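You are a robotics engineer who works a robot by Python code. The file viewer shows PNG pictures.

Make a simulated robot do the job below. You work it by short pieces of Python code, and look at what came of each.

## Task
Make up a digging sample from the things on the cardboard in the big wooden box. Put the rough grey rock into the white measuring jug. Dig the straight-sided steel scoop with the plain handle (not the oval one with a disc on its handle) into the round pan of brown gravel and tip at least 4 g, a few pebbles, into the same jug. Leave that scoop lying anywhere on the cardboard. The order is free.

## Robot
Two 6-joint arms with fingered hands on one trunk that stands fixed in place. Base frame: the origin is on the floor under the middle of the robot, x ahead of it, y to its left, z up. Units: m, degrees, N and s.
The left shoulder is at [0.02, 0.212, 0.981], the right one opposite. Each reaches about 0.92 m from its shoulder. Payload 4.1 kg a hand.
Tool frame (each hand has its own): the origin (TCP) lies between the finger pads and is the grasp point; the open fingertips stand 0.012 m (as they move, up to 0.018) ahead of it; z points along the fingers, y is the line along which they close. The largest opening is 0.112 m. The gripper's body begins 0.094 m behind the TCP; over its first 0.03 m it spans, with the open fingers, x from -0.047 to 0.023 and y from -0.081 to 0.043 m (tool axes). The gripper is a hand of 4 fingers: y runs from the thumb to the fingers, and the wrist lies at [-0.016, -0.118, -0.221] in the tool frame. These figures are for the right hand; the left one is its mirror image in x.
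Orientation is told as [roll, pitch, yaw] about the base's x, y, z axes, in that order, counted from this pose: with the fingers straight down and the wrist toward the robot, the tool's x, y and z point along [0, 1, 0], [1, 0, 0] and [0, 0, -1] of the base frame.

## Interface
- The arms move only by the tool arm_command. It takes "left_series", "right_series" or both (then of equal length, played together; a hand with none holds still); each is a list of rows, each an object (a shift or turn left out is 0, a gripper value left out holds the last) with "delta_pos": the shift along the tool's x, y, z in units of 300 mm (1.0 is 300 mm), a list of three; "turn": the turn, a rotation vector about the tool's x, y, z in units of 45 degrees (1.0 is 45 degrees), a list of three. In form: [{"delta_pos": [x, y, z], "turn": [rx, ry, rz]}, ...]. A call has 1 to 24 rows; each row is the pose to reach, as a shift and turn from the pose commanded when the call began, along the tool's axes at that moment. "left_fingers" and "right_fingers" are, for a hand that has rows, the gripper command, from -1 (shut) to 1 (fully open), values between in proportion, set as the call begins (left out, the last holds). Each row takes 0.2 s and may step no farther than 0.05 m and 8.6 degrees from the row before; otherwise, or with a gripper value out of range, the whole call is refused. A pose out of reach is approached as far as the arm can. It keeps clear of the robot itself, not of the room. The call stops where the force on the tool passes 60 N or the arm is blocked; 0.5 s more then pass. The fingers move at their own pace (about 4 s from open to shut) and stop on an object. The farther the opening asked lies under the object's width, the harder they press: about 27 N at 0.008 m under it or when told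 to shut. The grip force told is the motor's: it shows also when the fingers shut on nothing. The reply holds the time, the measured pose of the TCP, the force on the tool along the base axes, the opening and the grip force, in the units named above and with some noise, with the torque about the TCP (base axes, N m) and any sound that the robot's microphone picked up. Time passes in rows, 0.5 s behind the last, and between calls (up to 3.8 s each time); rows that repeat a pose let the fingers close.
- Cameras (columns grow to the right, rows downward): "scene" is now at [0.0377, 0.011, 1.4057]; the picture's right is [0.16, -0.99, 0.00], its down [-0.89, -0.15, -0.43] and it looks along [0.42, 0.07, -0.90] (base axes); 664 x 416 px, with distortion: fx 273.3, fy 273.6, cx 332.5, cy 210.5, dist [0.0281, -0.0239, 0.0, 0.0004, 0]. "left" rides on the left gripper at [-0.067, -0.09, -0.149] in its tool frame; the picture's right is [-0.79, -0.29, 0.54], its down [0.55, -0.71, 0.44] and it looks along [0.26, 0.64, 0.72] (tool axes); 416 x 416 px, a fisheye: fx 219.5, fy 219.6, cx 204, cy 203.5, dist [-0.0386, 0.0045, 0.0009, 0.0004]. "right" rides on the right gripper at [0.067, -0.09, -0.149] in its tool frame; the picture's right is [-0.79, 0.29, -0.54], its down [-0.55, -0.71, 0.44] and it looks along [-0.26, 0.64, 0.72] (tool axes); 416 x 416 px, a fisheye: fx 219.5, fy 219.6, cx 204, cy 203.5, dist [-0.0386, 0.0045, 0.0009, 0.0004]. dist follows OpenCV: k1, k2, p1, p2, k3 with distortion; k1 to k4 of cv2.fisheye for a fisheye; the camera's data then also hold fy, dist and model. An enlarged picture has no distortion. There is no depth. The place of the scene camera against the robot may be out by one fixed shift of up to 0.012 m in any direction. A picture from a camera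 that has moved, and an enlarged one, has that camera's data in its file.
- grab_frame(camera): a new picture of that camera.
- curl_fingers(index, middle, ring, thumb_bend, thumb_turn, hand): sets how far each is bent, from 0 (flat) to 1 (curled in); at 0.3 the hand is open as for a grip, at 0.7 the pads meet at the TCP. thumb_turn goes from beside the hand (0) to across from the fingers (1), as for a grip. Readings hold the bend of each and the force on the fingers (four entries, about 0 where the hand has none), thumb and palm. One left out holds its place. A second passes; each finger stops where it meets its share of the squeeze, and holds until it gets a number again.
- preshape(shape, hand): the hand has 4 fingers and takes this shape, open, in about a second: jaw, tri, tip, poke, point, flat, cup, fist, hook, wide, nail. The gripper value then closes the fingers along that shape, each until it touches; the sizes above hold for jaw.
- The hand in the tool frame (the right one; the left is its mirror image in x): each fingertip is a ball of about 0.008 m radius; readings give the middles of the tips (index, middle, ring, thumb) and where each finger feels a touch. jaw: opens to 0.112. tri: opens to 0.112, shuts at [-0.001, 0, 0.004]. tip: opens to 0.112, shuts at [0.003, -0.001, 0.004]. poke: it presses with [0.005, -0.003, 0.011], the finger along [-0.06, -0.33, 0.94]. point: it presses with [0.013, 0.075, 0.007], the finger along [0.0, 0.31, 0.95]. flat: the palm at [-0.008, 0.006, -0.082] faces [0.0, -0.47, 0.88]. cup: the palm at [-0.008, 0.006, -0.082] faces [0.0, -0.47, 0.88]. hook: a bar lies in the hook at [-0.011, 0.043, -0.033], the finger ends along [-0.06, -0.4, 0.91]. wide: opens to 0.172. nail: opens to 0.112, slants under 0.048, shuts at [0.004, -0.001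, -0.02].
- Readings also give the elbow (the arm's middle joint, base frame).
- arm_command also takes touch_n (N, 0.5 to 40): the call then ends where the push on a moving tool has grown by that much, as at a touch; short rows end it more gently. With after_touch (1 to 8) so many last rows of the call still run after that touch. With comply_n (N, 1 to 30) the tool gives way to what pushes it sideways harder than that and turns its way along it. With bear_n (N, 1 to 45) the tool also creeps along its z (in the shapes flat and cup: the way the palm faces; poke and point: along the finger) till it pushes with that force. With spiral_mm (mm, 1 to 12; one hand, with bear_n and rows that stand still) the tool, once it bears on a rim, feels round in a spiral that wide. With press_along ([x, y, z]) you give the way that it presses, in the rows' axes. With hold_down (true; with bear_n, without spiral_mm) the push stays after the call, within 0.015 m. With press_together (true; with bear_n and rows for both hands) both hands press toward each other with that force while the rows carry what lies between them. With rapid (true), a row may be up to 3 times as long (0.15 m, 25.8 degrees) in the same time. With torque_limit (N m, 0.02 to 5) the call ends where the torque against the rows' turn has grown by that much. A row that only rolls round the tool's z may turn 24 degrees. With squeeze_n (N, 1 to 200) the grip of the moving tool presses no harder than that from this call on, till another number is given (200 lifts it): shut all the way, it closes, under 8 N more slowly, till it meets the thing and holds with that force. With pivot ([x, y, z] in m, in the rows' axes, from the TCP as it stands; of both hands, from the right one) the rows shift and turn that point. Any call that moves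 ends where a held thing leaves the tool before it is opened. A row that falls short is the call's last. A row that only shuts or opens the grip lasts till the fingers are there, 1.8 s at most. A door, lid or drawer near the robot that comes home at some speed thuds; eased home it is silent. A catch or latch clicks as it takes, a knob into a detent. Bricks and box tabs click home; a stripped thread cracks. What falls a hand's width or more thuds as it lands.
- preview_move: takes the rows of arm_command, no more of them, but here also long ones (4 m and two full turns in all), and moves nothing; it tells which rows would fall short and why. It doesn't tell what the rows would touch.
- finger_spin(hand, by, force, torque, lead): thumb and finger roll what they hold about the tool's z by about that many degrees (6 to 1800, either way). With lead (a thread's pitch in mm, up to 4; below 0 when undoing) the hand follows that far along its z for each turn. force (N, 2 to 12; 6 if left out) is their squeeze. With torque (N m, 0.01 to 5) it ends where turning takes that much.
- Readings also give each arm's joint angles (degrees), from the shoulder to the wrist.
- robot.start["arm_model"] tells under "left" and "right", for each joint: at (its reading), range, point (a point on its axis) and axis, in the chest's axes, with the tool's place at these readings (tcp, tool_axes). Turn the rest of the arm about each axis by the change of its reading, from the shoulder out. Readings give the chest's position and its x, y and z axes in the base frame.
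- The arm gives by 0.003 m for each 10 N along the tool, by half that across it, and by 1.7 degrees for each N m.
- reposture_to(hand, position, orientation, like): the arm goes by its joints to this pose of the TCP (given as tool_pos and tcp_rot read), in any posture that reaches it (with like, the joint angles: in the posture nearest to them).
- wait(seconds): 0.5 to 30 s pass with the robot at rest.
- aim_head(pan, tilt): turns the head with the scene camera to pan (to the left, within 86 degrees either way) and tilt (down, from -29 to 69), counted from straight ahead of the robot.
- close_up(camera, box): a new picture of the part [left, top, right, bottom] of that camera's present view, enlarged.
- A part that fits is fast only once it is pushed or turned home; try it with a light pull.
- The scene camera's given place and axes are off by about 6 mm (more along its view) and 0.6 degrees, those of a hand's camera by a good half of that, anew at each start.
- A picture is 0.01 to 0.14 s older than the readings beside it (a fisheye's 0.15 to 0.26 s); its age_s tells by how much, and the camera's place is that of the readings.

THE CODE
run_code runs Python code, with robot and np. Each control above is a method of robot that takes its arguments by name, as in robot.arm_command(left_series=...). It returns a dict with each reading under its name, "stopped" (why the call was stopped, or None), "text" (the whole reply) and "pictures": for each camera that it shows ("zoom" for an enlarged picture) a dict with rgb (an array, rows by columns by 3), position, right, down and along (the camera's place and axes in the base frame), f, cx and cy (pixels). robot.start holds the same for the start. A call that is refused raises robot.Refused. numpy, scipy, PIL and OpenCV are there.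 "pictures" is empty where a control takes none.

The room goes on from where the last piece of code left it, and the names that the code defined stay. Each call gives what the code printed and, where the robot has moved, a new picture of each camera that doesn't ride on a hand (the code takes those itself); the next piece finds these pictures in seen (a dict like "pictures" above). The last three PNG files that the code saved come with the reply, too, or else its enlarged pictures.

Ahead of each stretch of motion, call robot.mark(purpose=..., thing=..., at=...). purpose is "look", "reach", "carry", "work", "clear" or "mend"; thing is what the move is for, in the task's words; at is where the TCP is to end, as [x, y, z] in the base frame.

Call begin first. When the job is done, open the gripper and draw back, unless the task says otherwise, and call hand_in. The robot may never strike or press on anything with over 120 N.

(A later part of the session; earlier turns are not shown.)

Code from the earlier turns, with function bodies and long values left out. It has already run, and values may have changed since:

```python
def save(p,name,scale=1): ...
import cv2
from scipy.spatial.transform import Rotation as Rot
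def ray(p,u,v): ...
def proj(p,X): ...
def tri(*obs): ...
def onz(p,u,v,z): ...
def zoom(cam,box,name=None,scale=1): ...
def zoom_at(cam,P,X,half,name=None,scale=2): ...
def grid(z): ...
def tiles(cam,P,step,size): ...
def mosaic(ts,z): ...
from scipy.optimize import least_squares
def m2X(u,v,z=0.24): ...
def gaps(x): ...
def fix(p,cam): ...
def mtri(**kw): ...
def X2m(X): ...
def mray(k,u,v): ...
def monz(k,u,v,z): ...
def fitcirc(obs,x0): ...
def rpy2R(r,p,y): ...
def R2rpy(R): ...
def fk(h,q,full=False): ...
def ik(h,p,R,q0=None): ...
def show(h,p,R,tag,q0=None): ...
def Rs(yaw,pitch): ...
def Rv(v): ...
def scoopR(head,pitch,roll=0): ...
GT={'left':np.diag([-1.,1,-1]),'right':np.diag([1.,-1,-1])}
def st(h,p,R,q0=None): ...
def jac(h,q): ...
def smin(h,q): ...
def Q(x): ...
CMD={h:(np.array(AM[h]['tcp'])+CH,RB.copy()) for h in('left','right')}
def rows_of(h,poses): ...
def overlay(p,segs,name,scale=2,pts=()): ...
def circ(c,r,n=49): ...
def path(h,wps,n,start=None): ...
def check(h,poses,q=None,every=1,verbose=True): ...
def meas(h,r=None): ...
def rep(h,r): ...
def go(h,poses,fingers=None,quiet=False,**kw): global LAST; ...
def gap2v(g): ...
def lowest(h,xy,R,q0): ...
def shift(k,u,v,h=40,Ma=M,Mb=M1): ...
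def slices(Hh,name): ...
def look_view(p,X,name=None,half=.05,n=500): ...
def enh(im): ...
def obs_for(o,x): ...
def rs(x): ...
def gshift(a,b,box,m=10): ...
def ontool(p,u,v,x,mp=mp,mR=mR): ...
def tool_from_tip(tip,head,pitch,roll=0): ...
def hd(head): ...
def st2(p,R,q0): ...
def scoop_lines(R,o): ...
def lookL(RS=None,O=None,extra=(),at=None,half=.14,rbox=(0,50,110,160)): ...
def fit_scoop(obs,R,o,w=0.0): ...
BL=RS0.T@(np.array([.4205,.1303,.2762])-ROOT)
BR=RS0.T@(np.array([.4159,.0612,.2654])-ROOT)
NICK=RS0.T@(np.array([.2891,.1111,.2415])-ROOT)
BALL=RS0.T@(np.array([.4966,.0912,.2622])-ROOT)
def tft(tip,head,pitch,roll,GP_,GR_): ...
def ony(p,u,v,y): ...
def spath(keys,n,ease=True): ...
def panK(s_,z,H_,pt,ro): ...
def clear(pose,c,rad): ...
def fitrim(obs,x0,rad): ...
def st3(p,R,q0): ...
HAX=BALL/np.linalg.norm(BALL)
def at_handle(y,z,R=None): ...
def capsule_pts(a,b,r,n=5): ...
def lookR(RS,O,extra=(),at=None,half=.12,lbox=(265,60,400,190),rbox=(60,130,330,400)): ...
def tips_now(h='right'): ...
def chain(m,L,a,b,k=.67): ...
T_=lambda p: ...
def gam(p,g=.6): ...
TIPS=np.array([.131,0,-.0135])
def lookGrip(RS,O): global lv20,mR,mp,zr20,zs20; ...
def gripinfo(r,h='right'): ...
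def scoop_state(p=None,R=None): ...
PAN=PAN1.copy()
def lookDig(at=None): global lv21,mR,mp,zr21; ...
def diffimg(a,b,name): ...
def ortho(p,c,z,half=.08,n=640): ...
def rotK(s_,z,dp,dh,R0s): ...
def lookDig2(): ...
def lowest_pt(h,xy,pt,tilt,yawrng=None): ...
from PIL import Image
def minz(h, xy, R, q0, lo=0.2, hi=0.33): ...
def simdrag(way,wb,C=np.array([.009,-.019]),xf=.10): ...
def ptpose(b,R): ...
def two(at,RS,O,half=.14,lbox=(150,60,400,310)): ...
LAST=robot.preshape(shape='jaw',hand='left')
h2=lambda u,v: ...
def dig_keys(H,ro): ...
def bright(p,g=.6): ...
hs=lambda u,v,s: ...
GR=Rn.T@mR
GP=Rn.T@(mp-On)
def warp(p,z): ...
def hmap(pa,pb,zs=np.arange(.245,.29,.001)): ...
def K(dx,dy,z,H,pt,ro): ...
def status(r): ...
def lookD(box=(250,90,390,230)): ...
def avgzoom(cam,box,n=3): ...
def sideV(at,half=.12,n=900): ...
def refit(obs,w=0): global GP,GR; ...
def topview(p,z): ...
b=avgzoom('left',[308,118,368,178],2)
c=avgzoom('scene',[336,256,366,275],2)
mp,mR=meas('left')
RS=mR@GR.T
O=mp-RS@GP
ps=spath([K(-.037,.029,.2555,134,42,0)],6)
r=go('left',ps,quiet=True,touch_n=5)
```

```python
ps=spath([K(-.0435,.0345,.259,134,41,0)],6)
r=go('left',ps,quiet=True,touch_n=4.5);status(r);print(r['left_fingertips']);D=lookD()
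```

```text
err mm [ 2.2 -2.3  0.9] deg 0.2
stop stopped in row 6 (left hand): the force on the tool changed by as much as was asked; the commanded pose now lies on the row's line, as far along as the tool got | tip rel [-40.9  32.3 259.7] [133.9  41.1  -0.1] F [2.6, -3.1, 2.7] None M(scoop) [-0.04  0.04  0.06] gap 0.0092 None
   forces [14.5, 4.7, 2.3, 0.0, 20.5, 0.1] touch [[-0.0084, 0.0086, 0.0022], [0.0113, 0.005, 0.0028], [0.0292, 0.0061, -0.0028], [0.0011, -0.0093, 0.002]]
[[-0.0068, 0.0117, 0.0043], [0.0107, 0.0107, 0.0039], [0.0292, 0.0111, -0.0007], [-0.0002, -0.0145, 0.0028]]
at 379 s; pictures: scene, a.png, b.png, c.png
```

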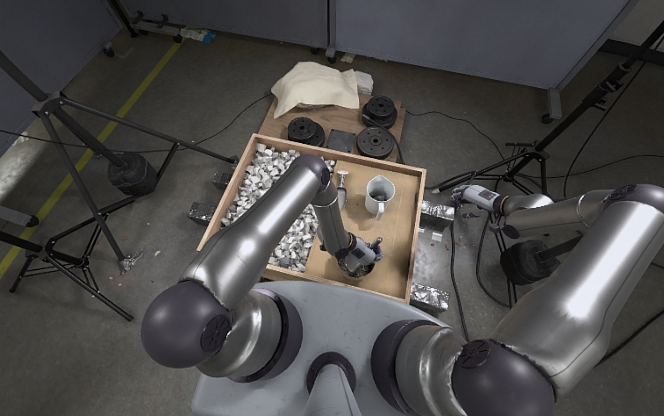

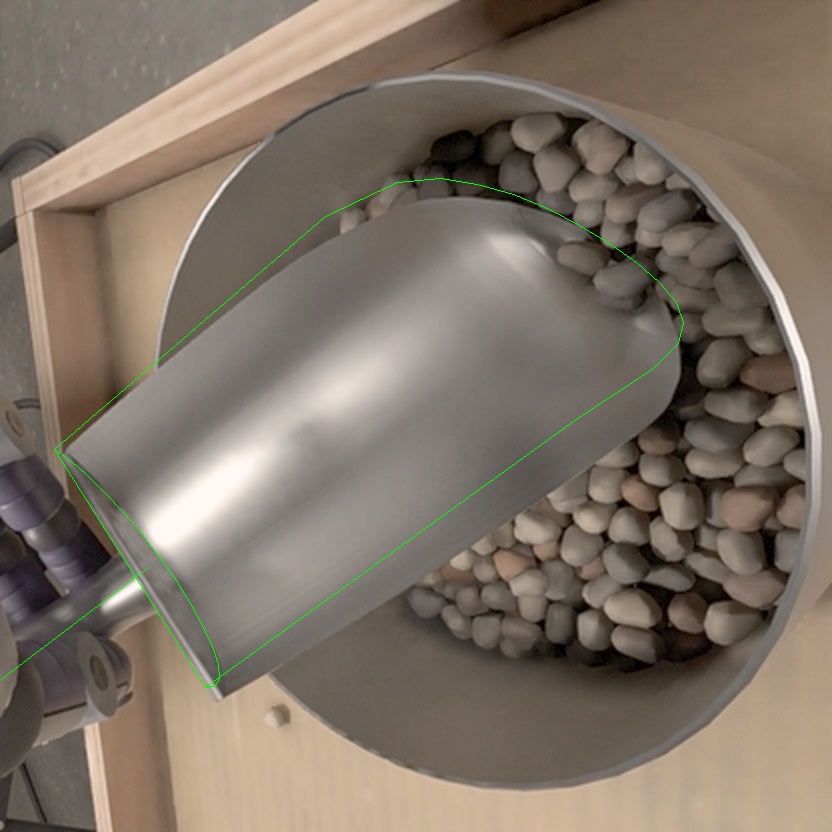

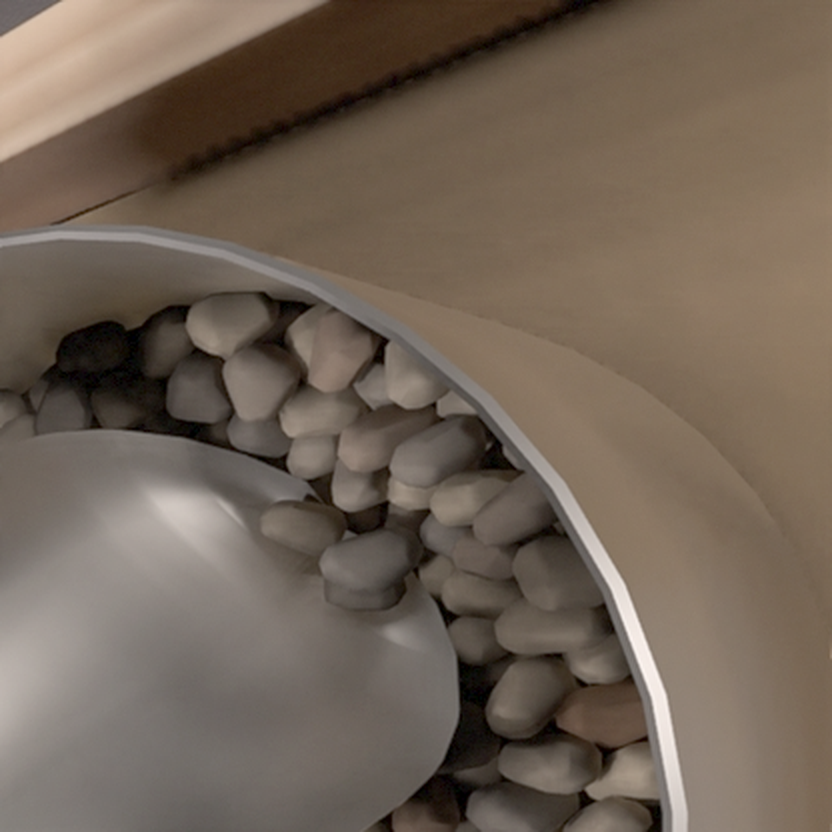

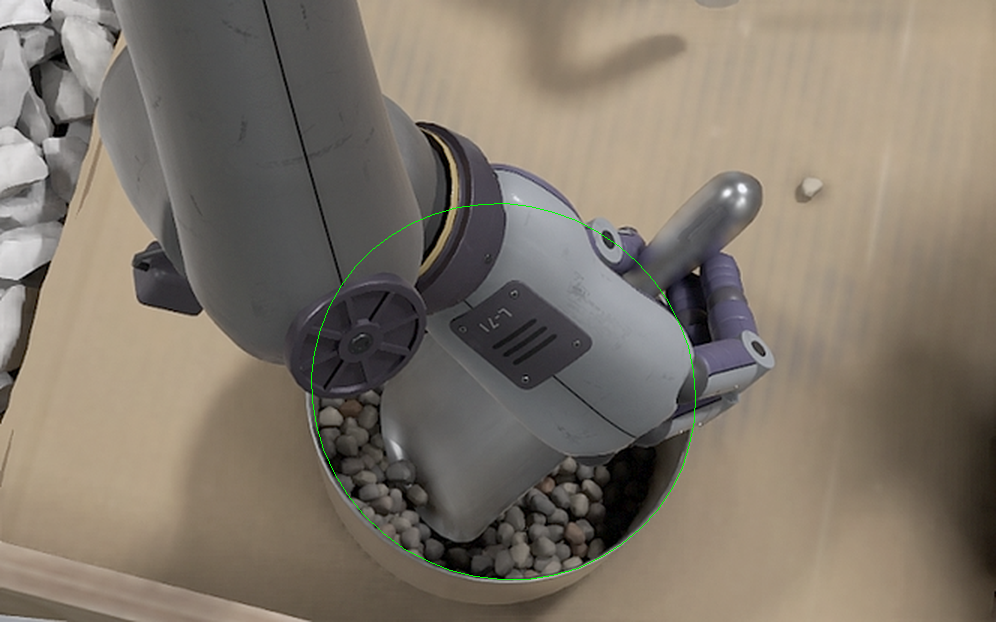

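```python
ps=spath([K(-.0405,.0335,.265,134,42,0),K(-.043,.038,.270,134,42,0),K(-.044,.0385,.279,137,35,0),K(-.036,.030,.293,146,22,0)],14);check('left',ps,every=4);print([clear(p,PAN,.077) for p in ps])
r=go('left',ps,quiet=True,touch_n=4);status(r);print(r['left_fingertips']);D=lookD()
```

```text
0 [ 0.375 -0.079  0.377] [  43.   11. -134.] [  -6.  107.   96.  -44.  -39. -109.] e0.0 dq1 s0.076 step 0.004 0.6
4 [ 0.38  -0.077  0.384] [  38.   11. -133.] [  -9.  105.   97.  -41.  -35. -105.] e0.0 dq4 s0.074 step 0.006 2.9
8 [ 0.401 -0.081  0.374] [  29.   11. -129.] [-13. 105.  89. -41. -25. -90.] e0.0 dq4 s0.057 step 0.006 2.5
12 [ 0.419 -0.083  0.366] [  23.   11. -126.] [-13. 106.  83. -48. -17. -75.] e0.0 dq3 s0.040 step 0.004 1.3
13 [ 0.421 -0.083  0.365] [  23.   11. -126.] [-13. 106.  82. -50. -17. -73.] e0.0 dq2 s0.038 step 0.002 0.8
[16.0, 14.7, 12.7, 13.3, 14.6, 16.0, 17.5, 19.0, 20.3, 21.9, 23.5, 22.3, 20.5, 19.3]
err mm [-0.5  0.7 -2.1] deg 0.4
stop None | tip rel [-36.8  31.1 291.7] [146.   21.7  -0.3] F [0.1, 0.1, -1.0] None M(scoop) [-0.    0.05  0.01] gap 0.0092 None
   forces [12.9, 4.8, 1.6, 0.0, 19.2, 0.0] touch [[-0.0075, 0.0066, 0.0014], [0.0104, 0.0059, 0.0022], [0.0294, 0.0047, -0.0034], [0.0, -0.0084, 0.0007]]
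[[-0.0068, 0.0117, 0.0043], [0.0107, 0.0107, 0.0039], [0.0292, 0.0111, -0.0007], [-0.0012, -0.0136, 0.0031]]
at 387 s; pictures: scene, a.png, b.png, c.png
```

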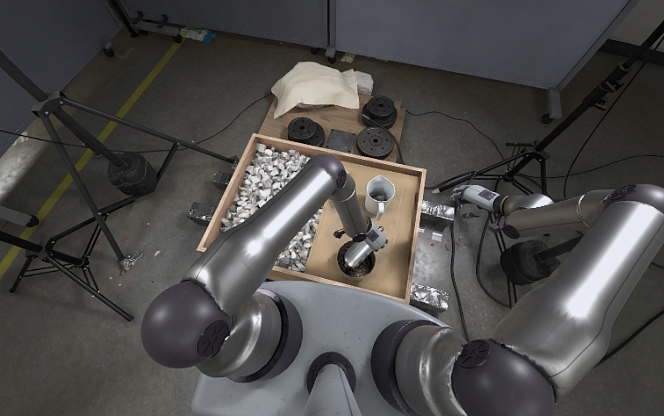

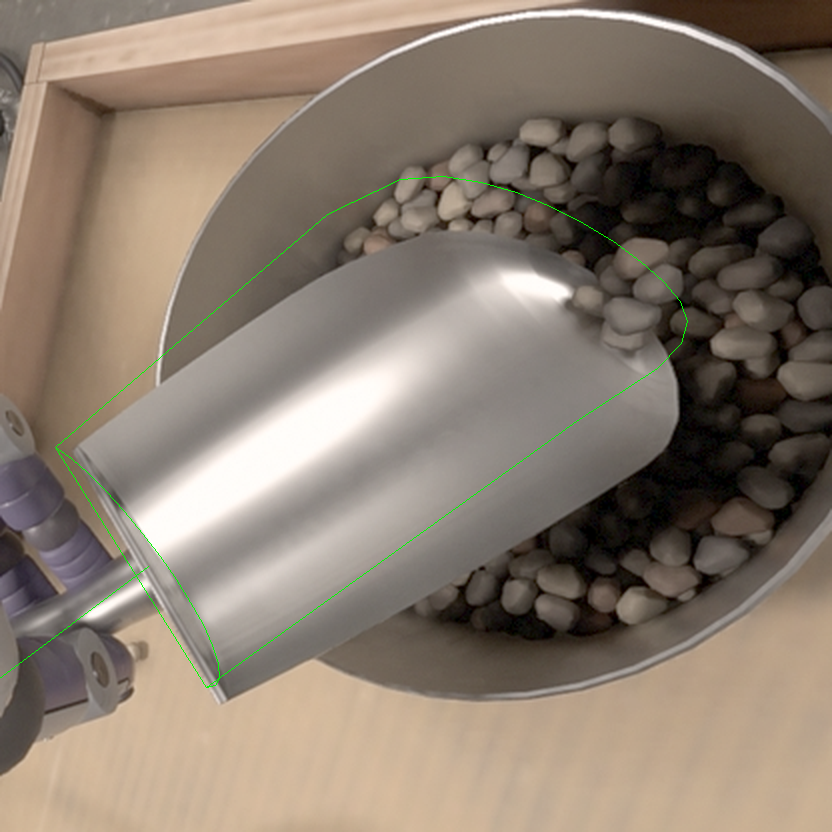

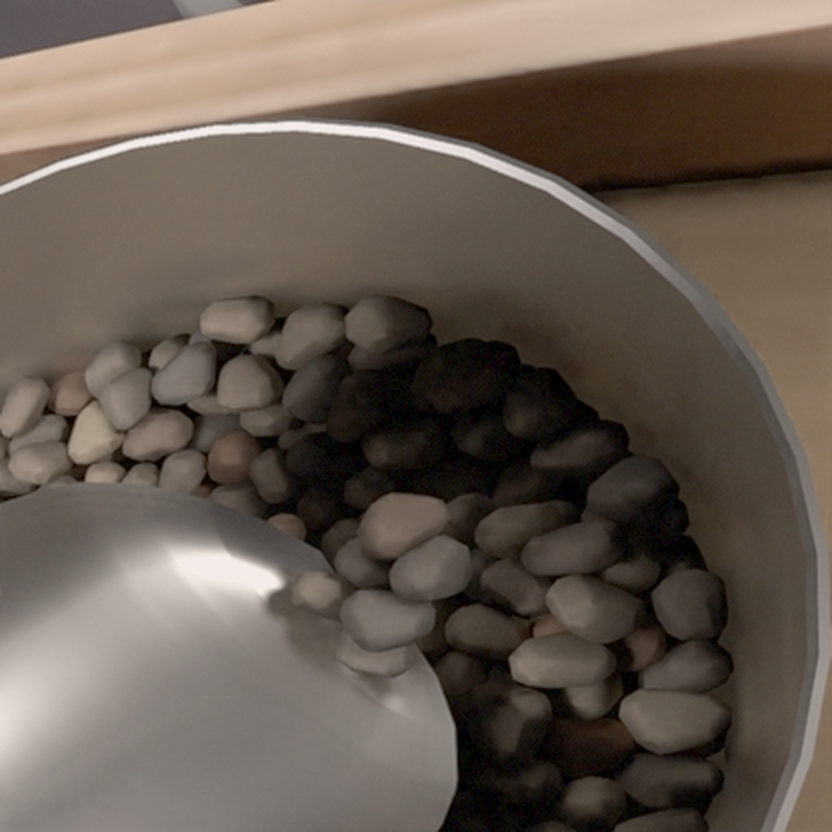

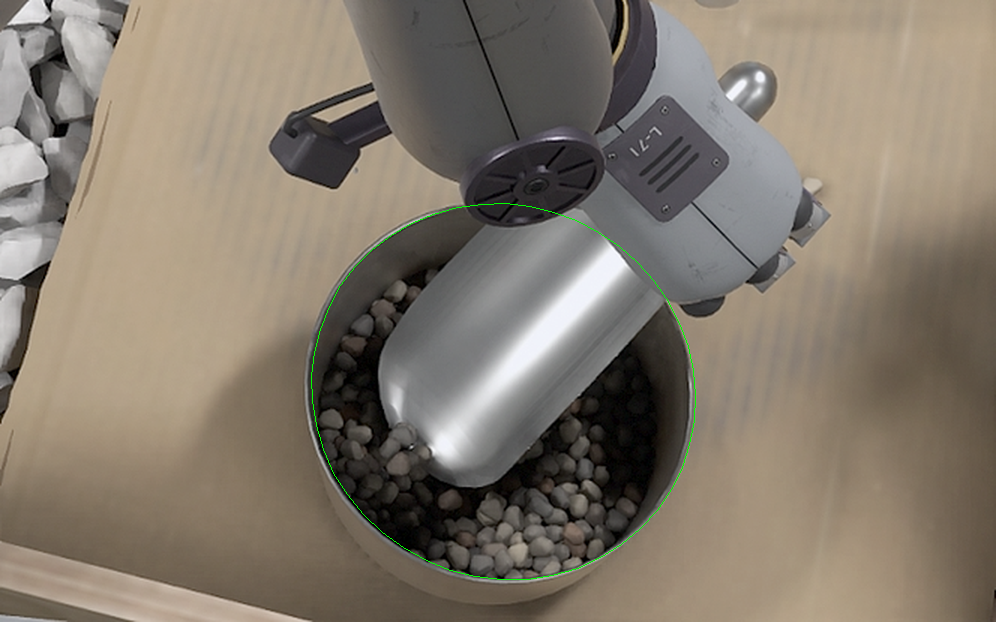

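```python
Rn,On=refit([(D[0],BR,h2(77,450)),(D[0],BL,h2(224,702)),(D[0],NICK,h2(616,298)),(D[2],BALL,hs(749,90,1.5)),(D[2],BL,hs(585,208,1.5))])
b=avgzoom('left',[310,140,370,200],2);overlay(gam(b,.55),[],'a.png',2.2)
c=avgzoom('scene',[335,255,365,274],2);overlay(gam(c,.55),[],'b.png',2)
mp,mR=meas('left');RS=mR@GR.T;O=mp-RS@GP;tip=O+RS@TIPS
V9=sideV(PAN+[.03,-.01,.02],half=.11);overlay(gam(V9,.6),scoop_lines(RS,O),'c.png',1);print(clear((mp,mR),PAN,.077))
```

```text
res [ 3.3  7.7  3.6  5.4 13. ] GP [-0.0253 -0.0055  0.0179] rel [-4.6 -2.6 -4.6] tip rel [-27.8  25.  268.3] [144.4  25.   -5.8]
1.2
at 392 s; pictures: a.png, b.png, c.png
```

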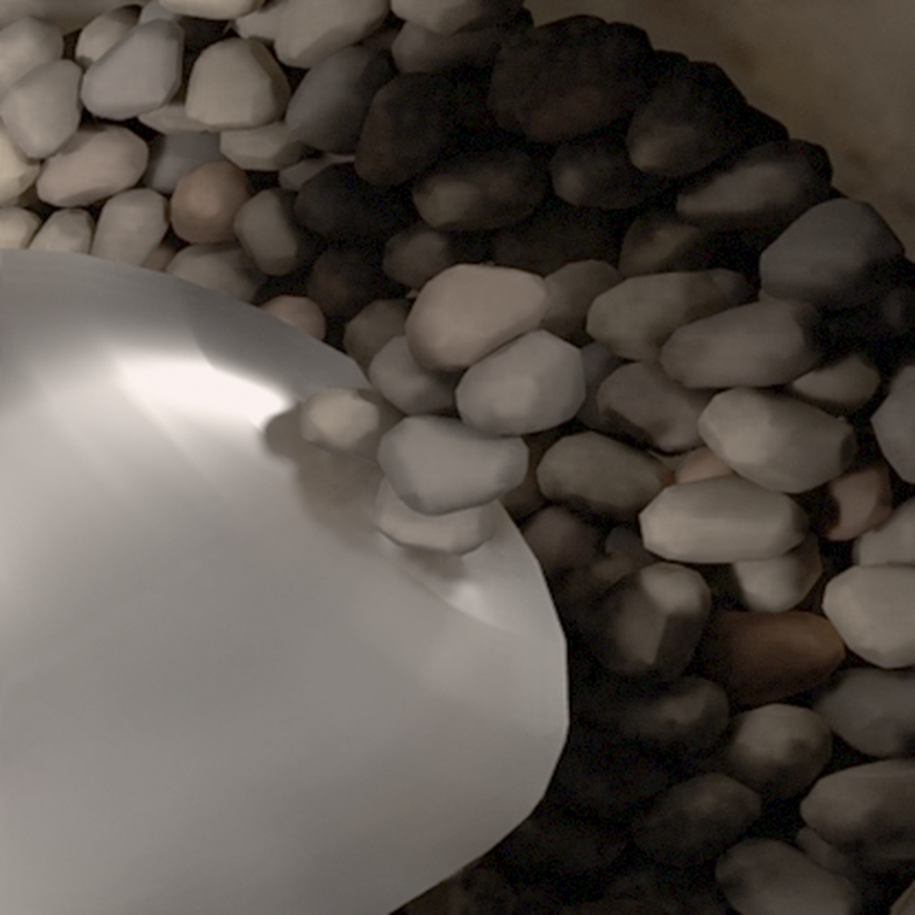

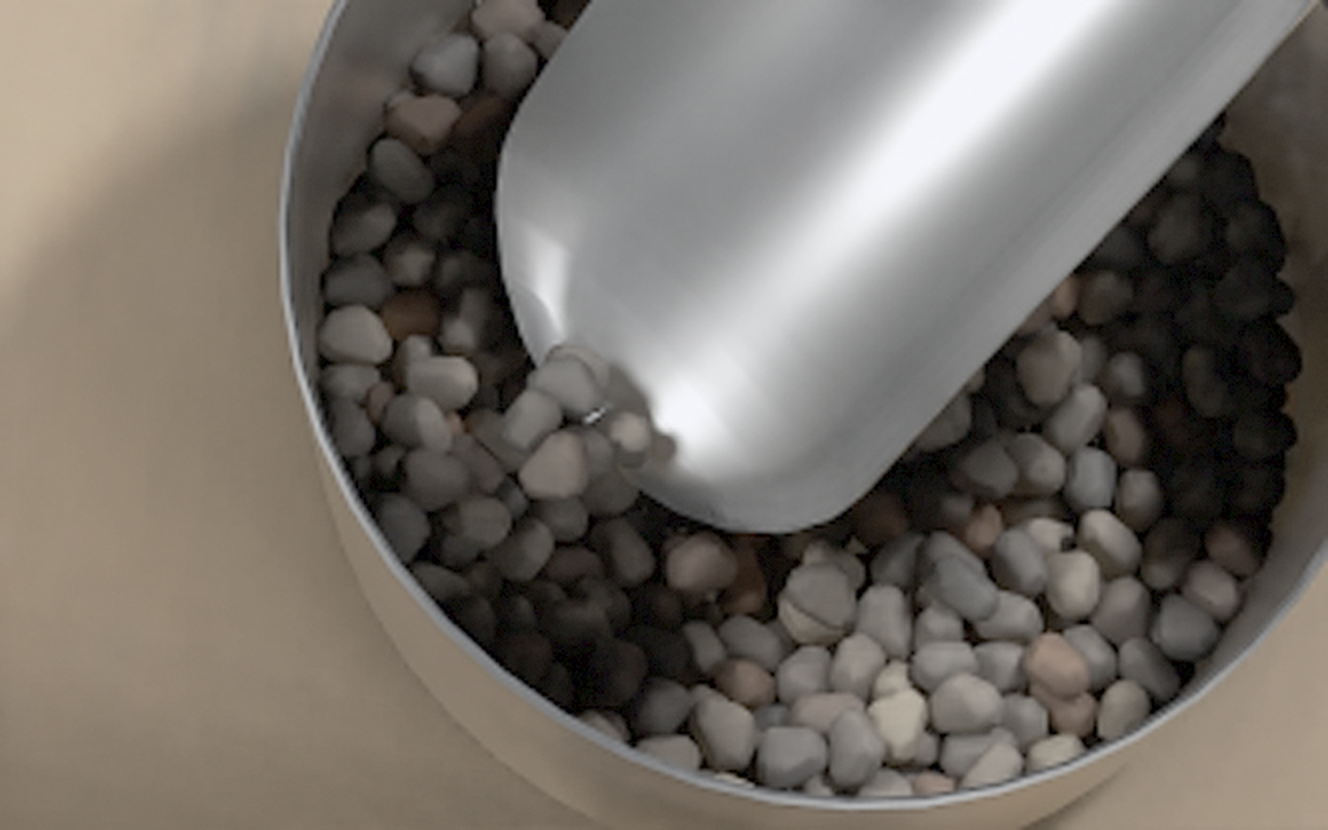

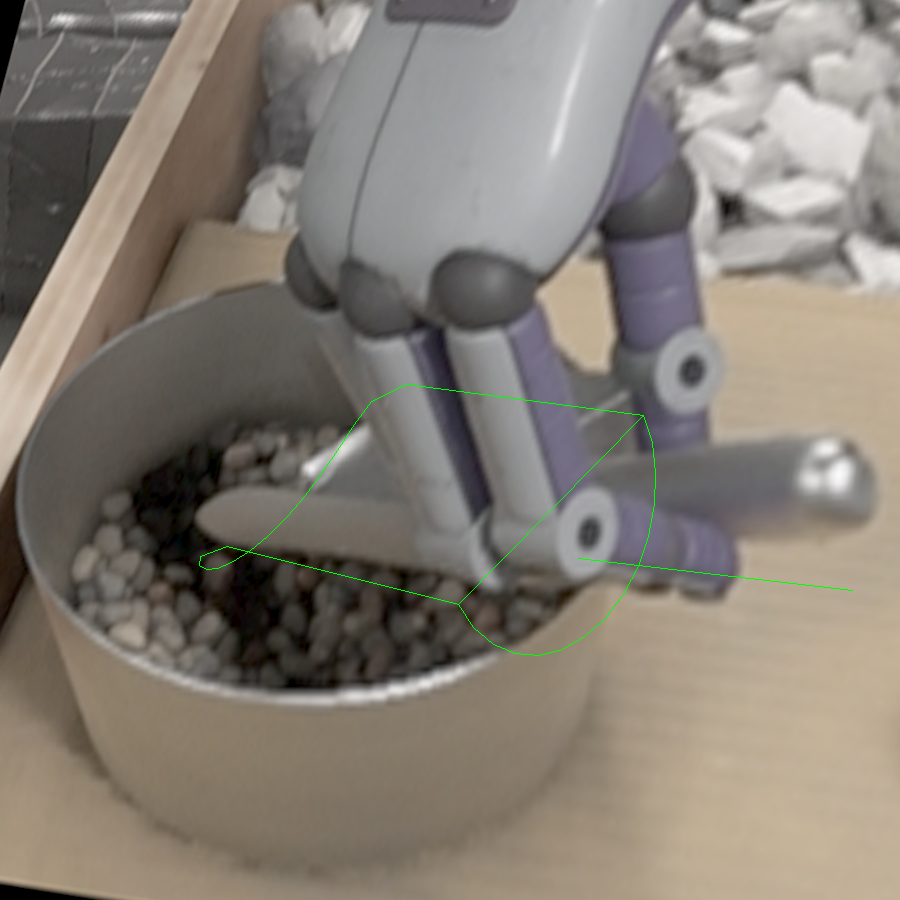

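```python
Rn,On=refit([(D[0],BR,h2(77,450)),(D[0],BL,h2(224,702)),(D[0],NICK,h2(616,298)),(D[2],BALL,hs(749,90,1.5)),(V9,BALL,(833,483)),(c,NICK,h2(585,425))])
mp,mR=meas('left');RS=mR@GR.T;O=mp-RS@GP;print(clear((mp,mR),PAN,.077))
print('handle in tool',[np.round((O+RS@(HAX*s)-mp)@mR*1000,1) for s in(.017,.0245,.035,.053)])
for n_,ul,us in(('A',(345,420),(630,440)),('B',(435,515),(580,370)),('g2',(453,463),(567,388)),('n1',(522,383),(533,421)),('n2',(478,316),(554,466)),('n3',(415,375),(592,450)),('q1',(385,335),(610,492)),('q2',(605,475),(492,437)),('q3',(720,520),(442,381))):
    out=tri((b,*hs(*ul,2.2)),(c,*h2(*us)));X=out[0];print(n_,out,'scoop frame',np.round((X-O)@RS*1000,1))
overlay(gam(V9,.6),scoop_lines(RS,O),'c.png',1);overlay(gam(D[0],.6),scoop_lines(RS,O),'a.png',2)
```

```text
res [2.4 0.1 2.  1.4 1.  1.3] GP [-0.0251  0.0007 -0.0002] rel [ -1.2  -7.6 -17.1] tip rel [-24.4  31.9 275.2] [141.8  29.3   5.6]
14.6
handle in tool [array([-8.3, -0.8, -0.3]), array([-1. , -1.4, -1.8]), array([ 9.2, -2.4, -3.9]), array([26.8, -4. , -7.4])]
A (array([ 0.3192, -0.009 ,  0.277 ]), [0.1, 0.1]) scoop frame [126.2   4.3 -14.7]
B (array([ 0.3277, -0.0003,  0.277 ]), [0.4, 0.4]) scoop frame [125.   -7.9 -14. ]
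g2 (array([0.3236, 0.0011, 0.2819]), [0.2, 0.2]) scoop frame [126.2  -5.8  -8. ]
n1 (array([0.3171, 0.0052, 0.2857]), [0.3, 0.3]) scoop frame [131.   -4.3  -1. ]
n2 (array([0.3113, 0.0011, 0.286 ]), [0.1, 0.1]) scoop frame [132.6   2.6  -0.5]
n3 (array([ 0.3157, -0.0037,  0.2811]), [0.3, 0.3]) scoop frame [129.4   2.9  -7.9]
q1 (array([ 0.3112, -0.0074,  0.2776]), [0.1, 0.1]) scoop frame [132.2   8.4 -10.9]
q2 (array([0.3203, 0.0097, 0.2611]), [0.5, 0.5]) scoop frame [143.3 -11.9 -21.7]
q3 (array([0.3251, 0.0188, 0.2679]), [0.2, 0.2]) scoop frame [141.6 -21.2 -13.9]
at 392 s; pictures: c.png, a.png
```

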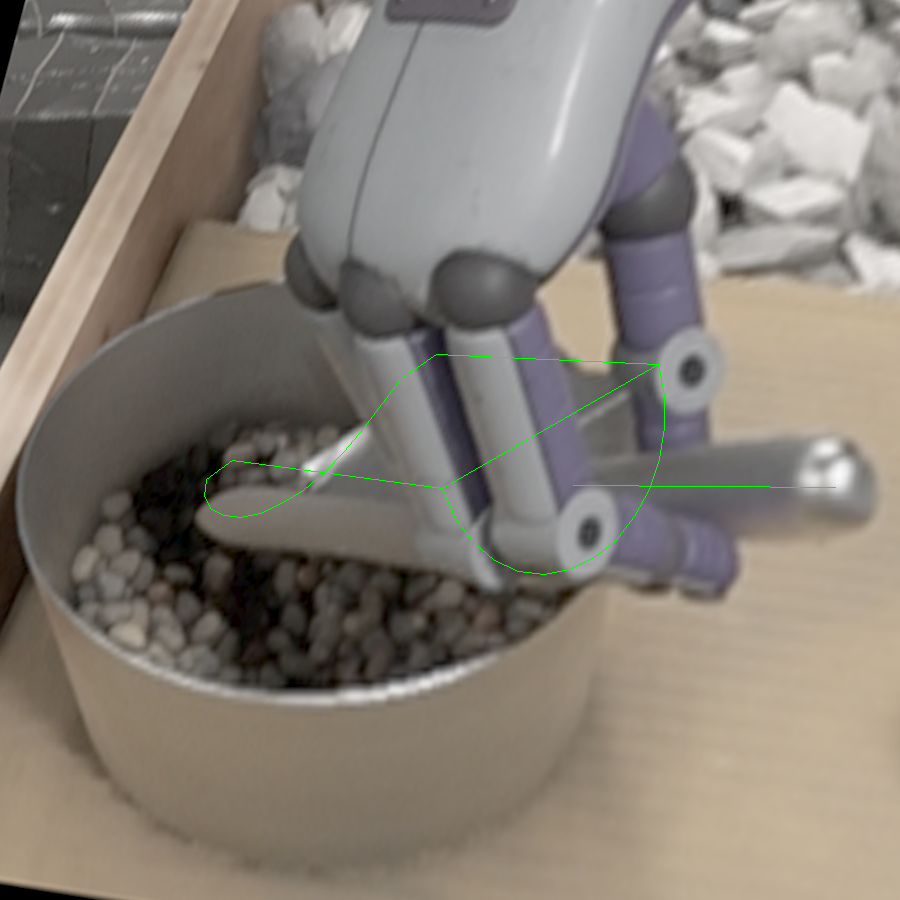

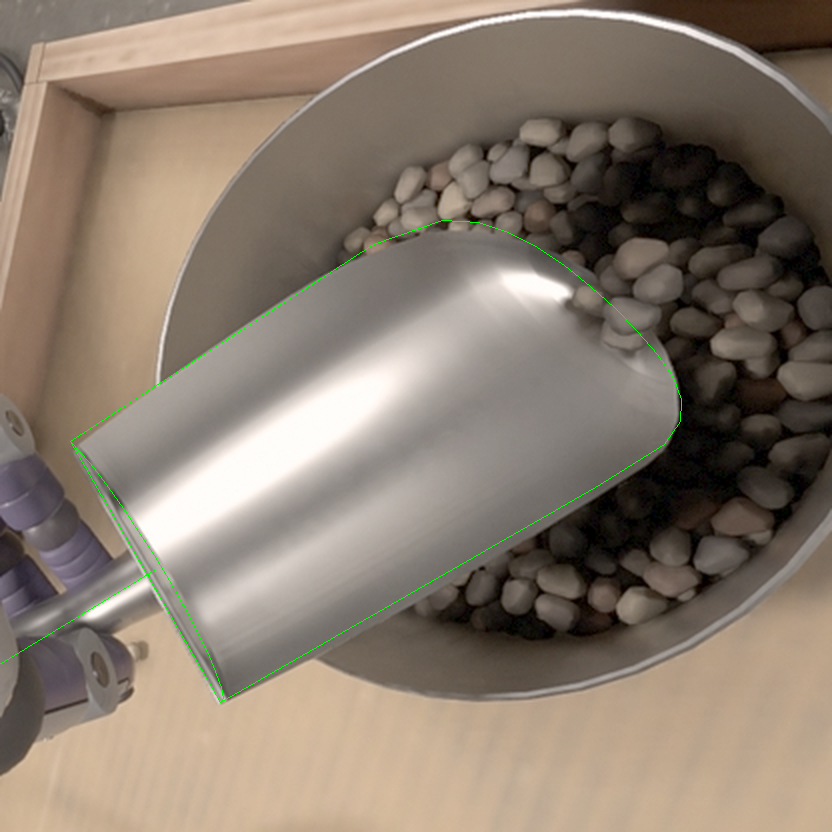

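```python
b2=avgzoom('left',[310,140,370,200],2);a2=fix(zoom('left',[185,105,365,285]),'left')
def shift2(p,q,box):
    x0,y0,x1,y1=box;A=p['rgb'].astype(np.float32).mean(-1);B=q['rgb'].astype(np.float32).mean(-1)
    m=cv2.matchTemplate(B,A[y0:y1,x0:x1],cv2.TM_CCOEFF_NORMED);_,sc,_,(x,y)=cv2.minMaxLoc(m);return x-x0,y-y0,round(sc,2)
print('load',shift2(b,b2,(130,170,240,260)),'bed',shift2(b,b2,(10,10,140,100)),'since stop',shift2(D[0],a2,(240,120,335,185)))
overlay(gam(b2,.55),[],'a.png',2.2)
s=avgzoom('scene',[350,215,400,250],2);overlay(gam(s,.7),[],'b.png',1.5)
R_=fix(robot.grab_frame(camera='right')['pictures']['right'],'right');u,v=proj(R_,mp)[0]
zr=avgzoom('right',[max(0,u-35),v-35,max(0,u-35)+70,v+35],2);V10=look_view(zr,mp,half=.07,n=800);overlay(gam(V10,.6),[],'c.png',1)
```

```text
load (-2, 14, 0.95) bed (0, 1, 0.99) since stop (1, 7, 0.98)
at 397 s; pictures: a.png, b.png, c.png
```

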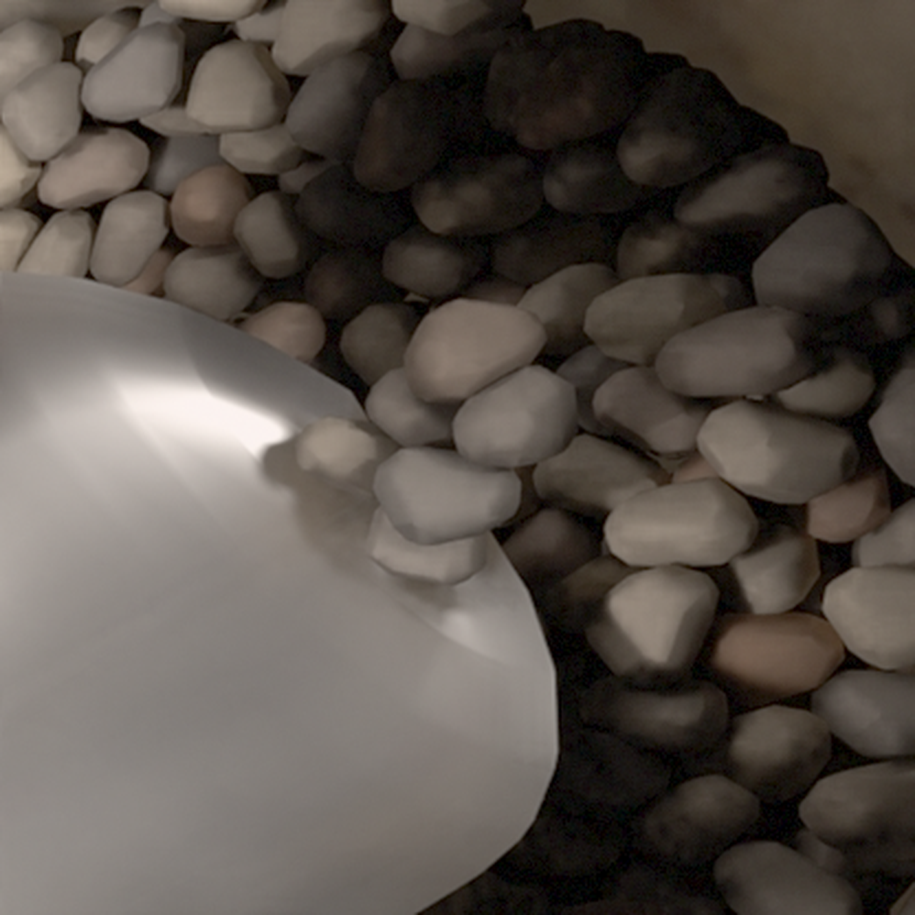

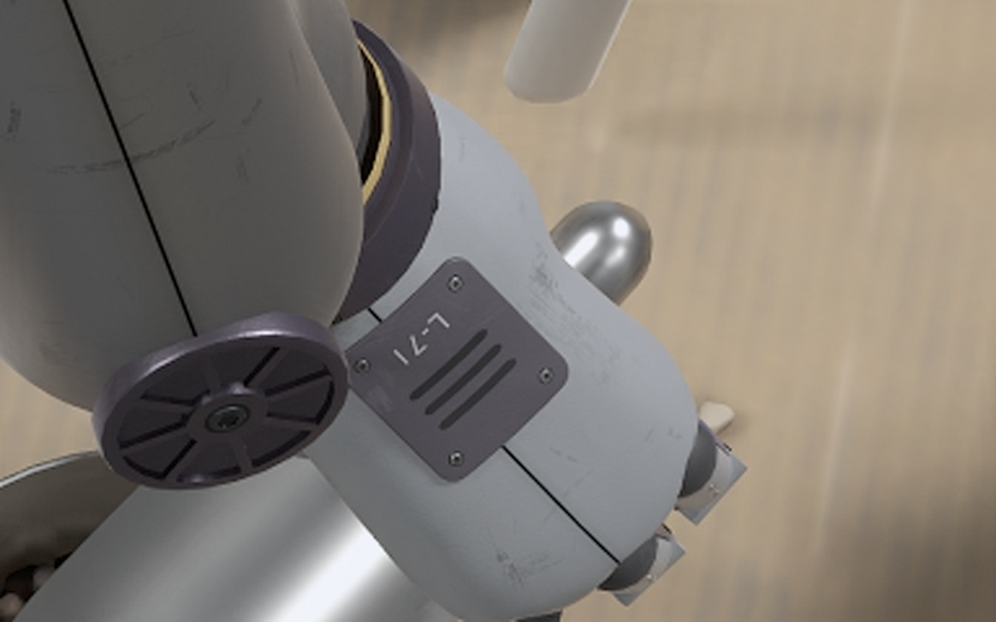

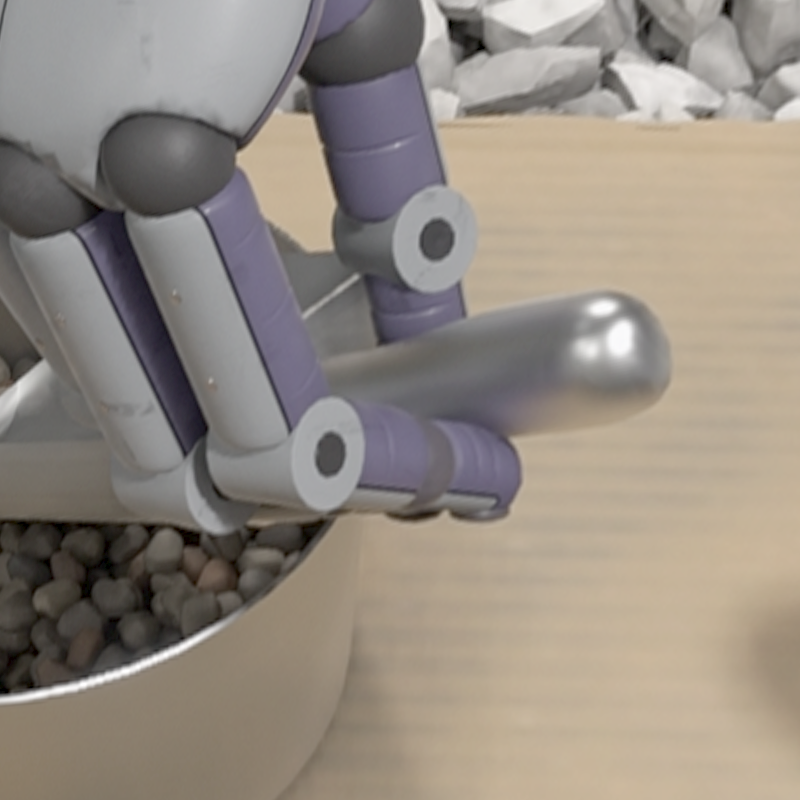

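```python
def fit2(obs,lines,R,o,prior=None):
    def r_(x):
        Rr=Rot.from_rotvec(x[3:]).as_matrix()@R;oo_=o+x[:3];e=[]
        for p,X,(u,v) in obs:
            oo,d=ray(p,u,v);P=Rr@np.array(X)+oo_-oo;e+=list((P-d*(P@d))*1000)
        for p,X,dv,(u,v) in lines:
            oo,d=ray(p,u,v);n=np.cross(d,Rr@np.array(dv));n/=np.linalg.norm(n);e+=[n@(Rr@np.array(X)+oo_-oo)*1000,0,0]
        return np.array(e)
    s_=least_squares(r_,np.zeros(6));return Rot.from_rotvec(s_.x[3:]).as_matrix()@R,o+s_.x[:3],np.round(np.linalg.norm(s_.fun.reshape(-1,3),axis=1),1)
def setgrip(Rn,On):
    global GR,GP
    mp,mR=meas('left');GR=Rn.T@mR;GP=Rn.T@(mp-On);st=scoop_state(mp,mR)
    print('GP',GP,'rel',np.round(Rot.from_matrix(GR@GT['left'].T).as_euler('ZYX',degrees=True),1),'tip rel',np.round((st[:3]-[PAN[0],PAN[1],0])*1000,1),np.round(st[3:],1))
print(shift2(D[0],a2,(25,210,60,245)),shift2(D[0],a2,(95,330,135,365)))
overlay(gam(a2,.6),[],'a.png',2.5)
Rn,On,res=fit2([(a2,BR,h2(79,452)),(a2,BL,h2(226,704)),(a2,NICK,h2(617,312)),(s,BALL,hs(604,250,1.5)),(V10,BALL,(605,355))],
   [(V10,BR,(1,0,0),(10,441)),(V10,BR,(1,0,0),(70,449)),(V10,BL,(0,1,0),(350,283))],Rn,On);print(res);setgrip(Rn,On)
overlay(gam(V10,.6),scoop_lines(Rn,On),'c.png',1);overlay(gam(a2,.6),scoop_lines(Rn,On),'b.png',2)
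st=scoop_state();print(st,clear(CMD['left'],PAN,.077))
for pt in(28,26,25,24,23,22):
    po=tool_from_tip([PAN[0]-.025,PAN[1]+.031,.269],st[3],pt,st[5]);print(pt,clear(po,PAN,.077),st2(*po,np.array(LAST['left_joint angles'])))
```

```text
(1, 0, 0.98) (-1, 1, 0.98)
[2.2 1.7 2.  1.3 3.1 0.1 1.4 1.4]
GP [-0.0258  0.0002  0.0016] rel [ -1.5  -9.5 -14.6] tip rel [-21.9  29.5 268.9] [141.9  31.3   3.3]
[  0.3216  -0.0064   0.2703 141.9525  31.5632   3.598 ] 13.0
28 6.8    107 78 -62 -12 -60 0.03
26 2.7    108 76 -76 -10 -46 0.02
25 1.2     109 74 -87 -9 -36 0.01
24 0.4    110 71 -106 -9 -19 0.01
23 0.4    112 64 -140 -12 11 0.01
22 0.3    113 58 -153 -16 24 0.02
at 397 s; pictures: a.png, c.png, b.png
```

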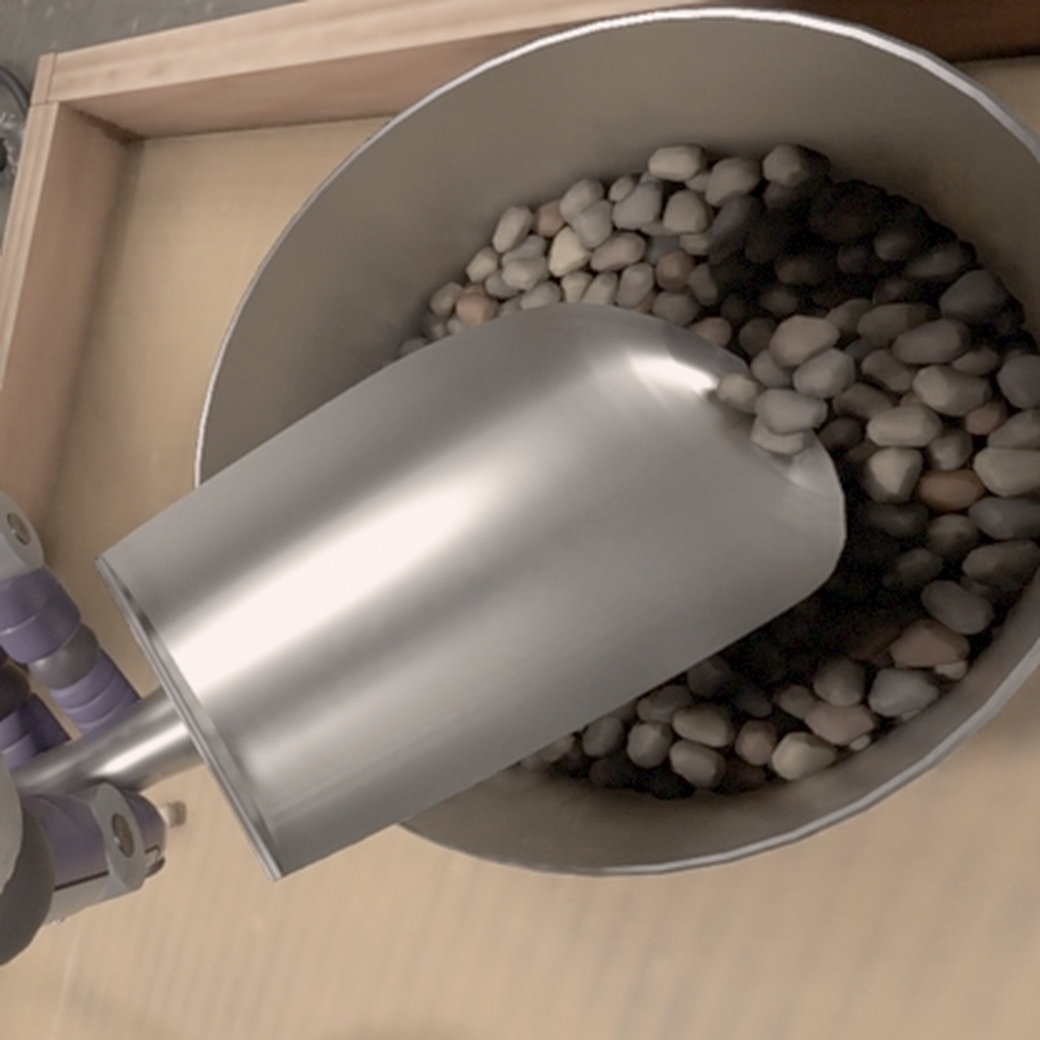

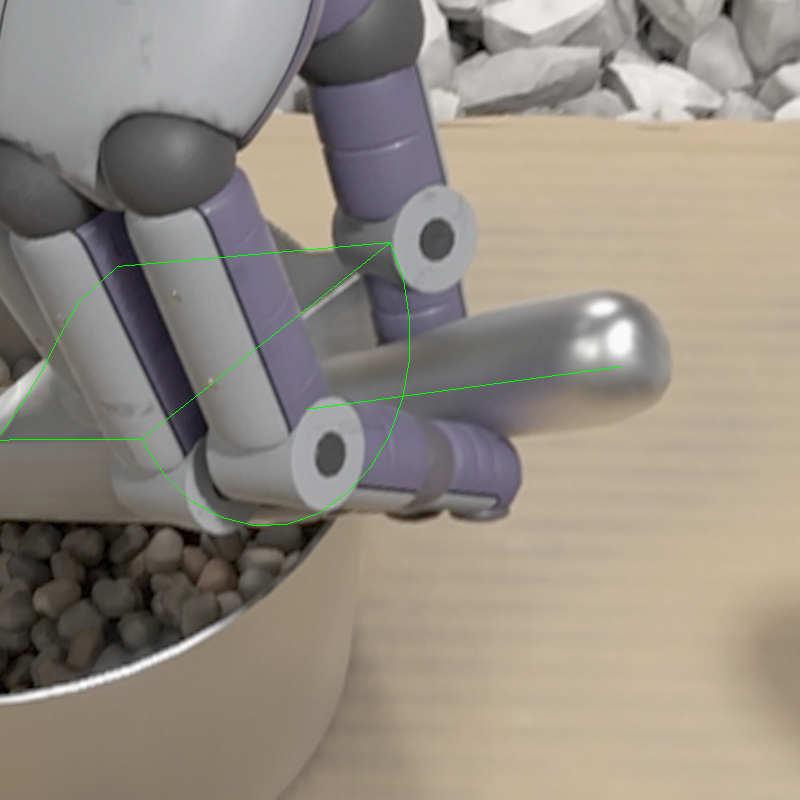

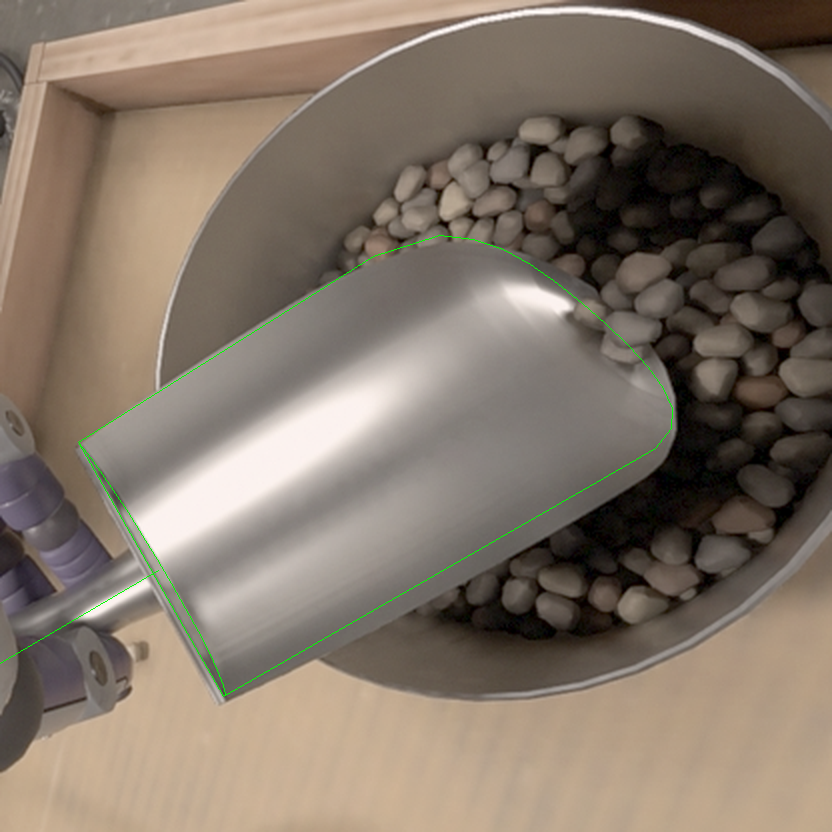

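```python
ps=spath([K(-.0235,.030,.269,147,26.3,1)],7);check('left',ps,every=2);print([clear(p,PAN,.077) for p in ps])
robot.mark(purpose='mend',thing='straight-sided steel scoop',at=[float(a) for a in ps[-1][0]])
r=go('left',ps+[ps[-1]]*2,quiet=True,fingers=-1,squeeze_n=10);status(r)
D=lookD()
```

```text
0 [ 0.422 -0.083  0.364] [  22.   11. -125.] [-13. 106.  82. -49. -16. -73.] e0.0 dq0 s0.037 step 0.001 0.7
2 [ 0.425 -0.081  0.36 ] [  20.   12. -123.] [-14. 107.  80. -49. -14. -70.] e0.0 dq1 s0.034 step 0.003 1.6
4 [ 0.429 -0.079  0.355] [  18.   13. -122.] [-14. 108.  77. -49. -12. -67.] e0.0 dq2 s0.030 step 0.003 1.5
6 [ 0.432 -0.077  0.352] [  17.   14. -120.] [-15. 108.  76. -49. -10. -64.] e0.0 dq1 s0.027 step 0.001 0.7
[12.1, 10.6, 8.6, 6.5, 4.5, 2.8, 1.9]
err mm [-1.2 -0.5 -1.4] deg 0.2
stop None | tip rel [-24.7  29.3 267.4] [147.1  26.4   0.8] F [0.0, -0.5, -1.2] [-0.03, -0.31, -0.89] M(scoop) [0.01 0.01 0.07] gap 0.0074 None
   forces [6.0, 0.8, 0.1, 0.0, 6.1, 0.0] touch [[-0.008, 0.0085, 0.0006], [0.0101, 0.0061, -0.0058], None, [0.001, -0.0077, -0.0023]]
at 400 s; pictures: scene, a.png, b.png, c.png
```

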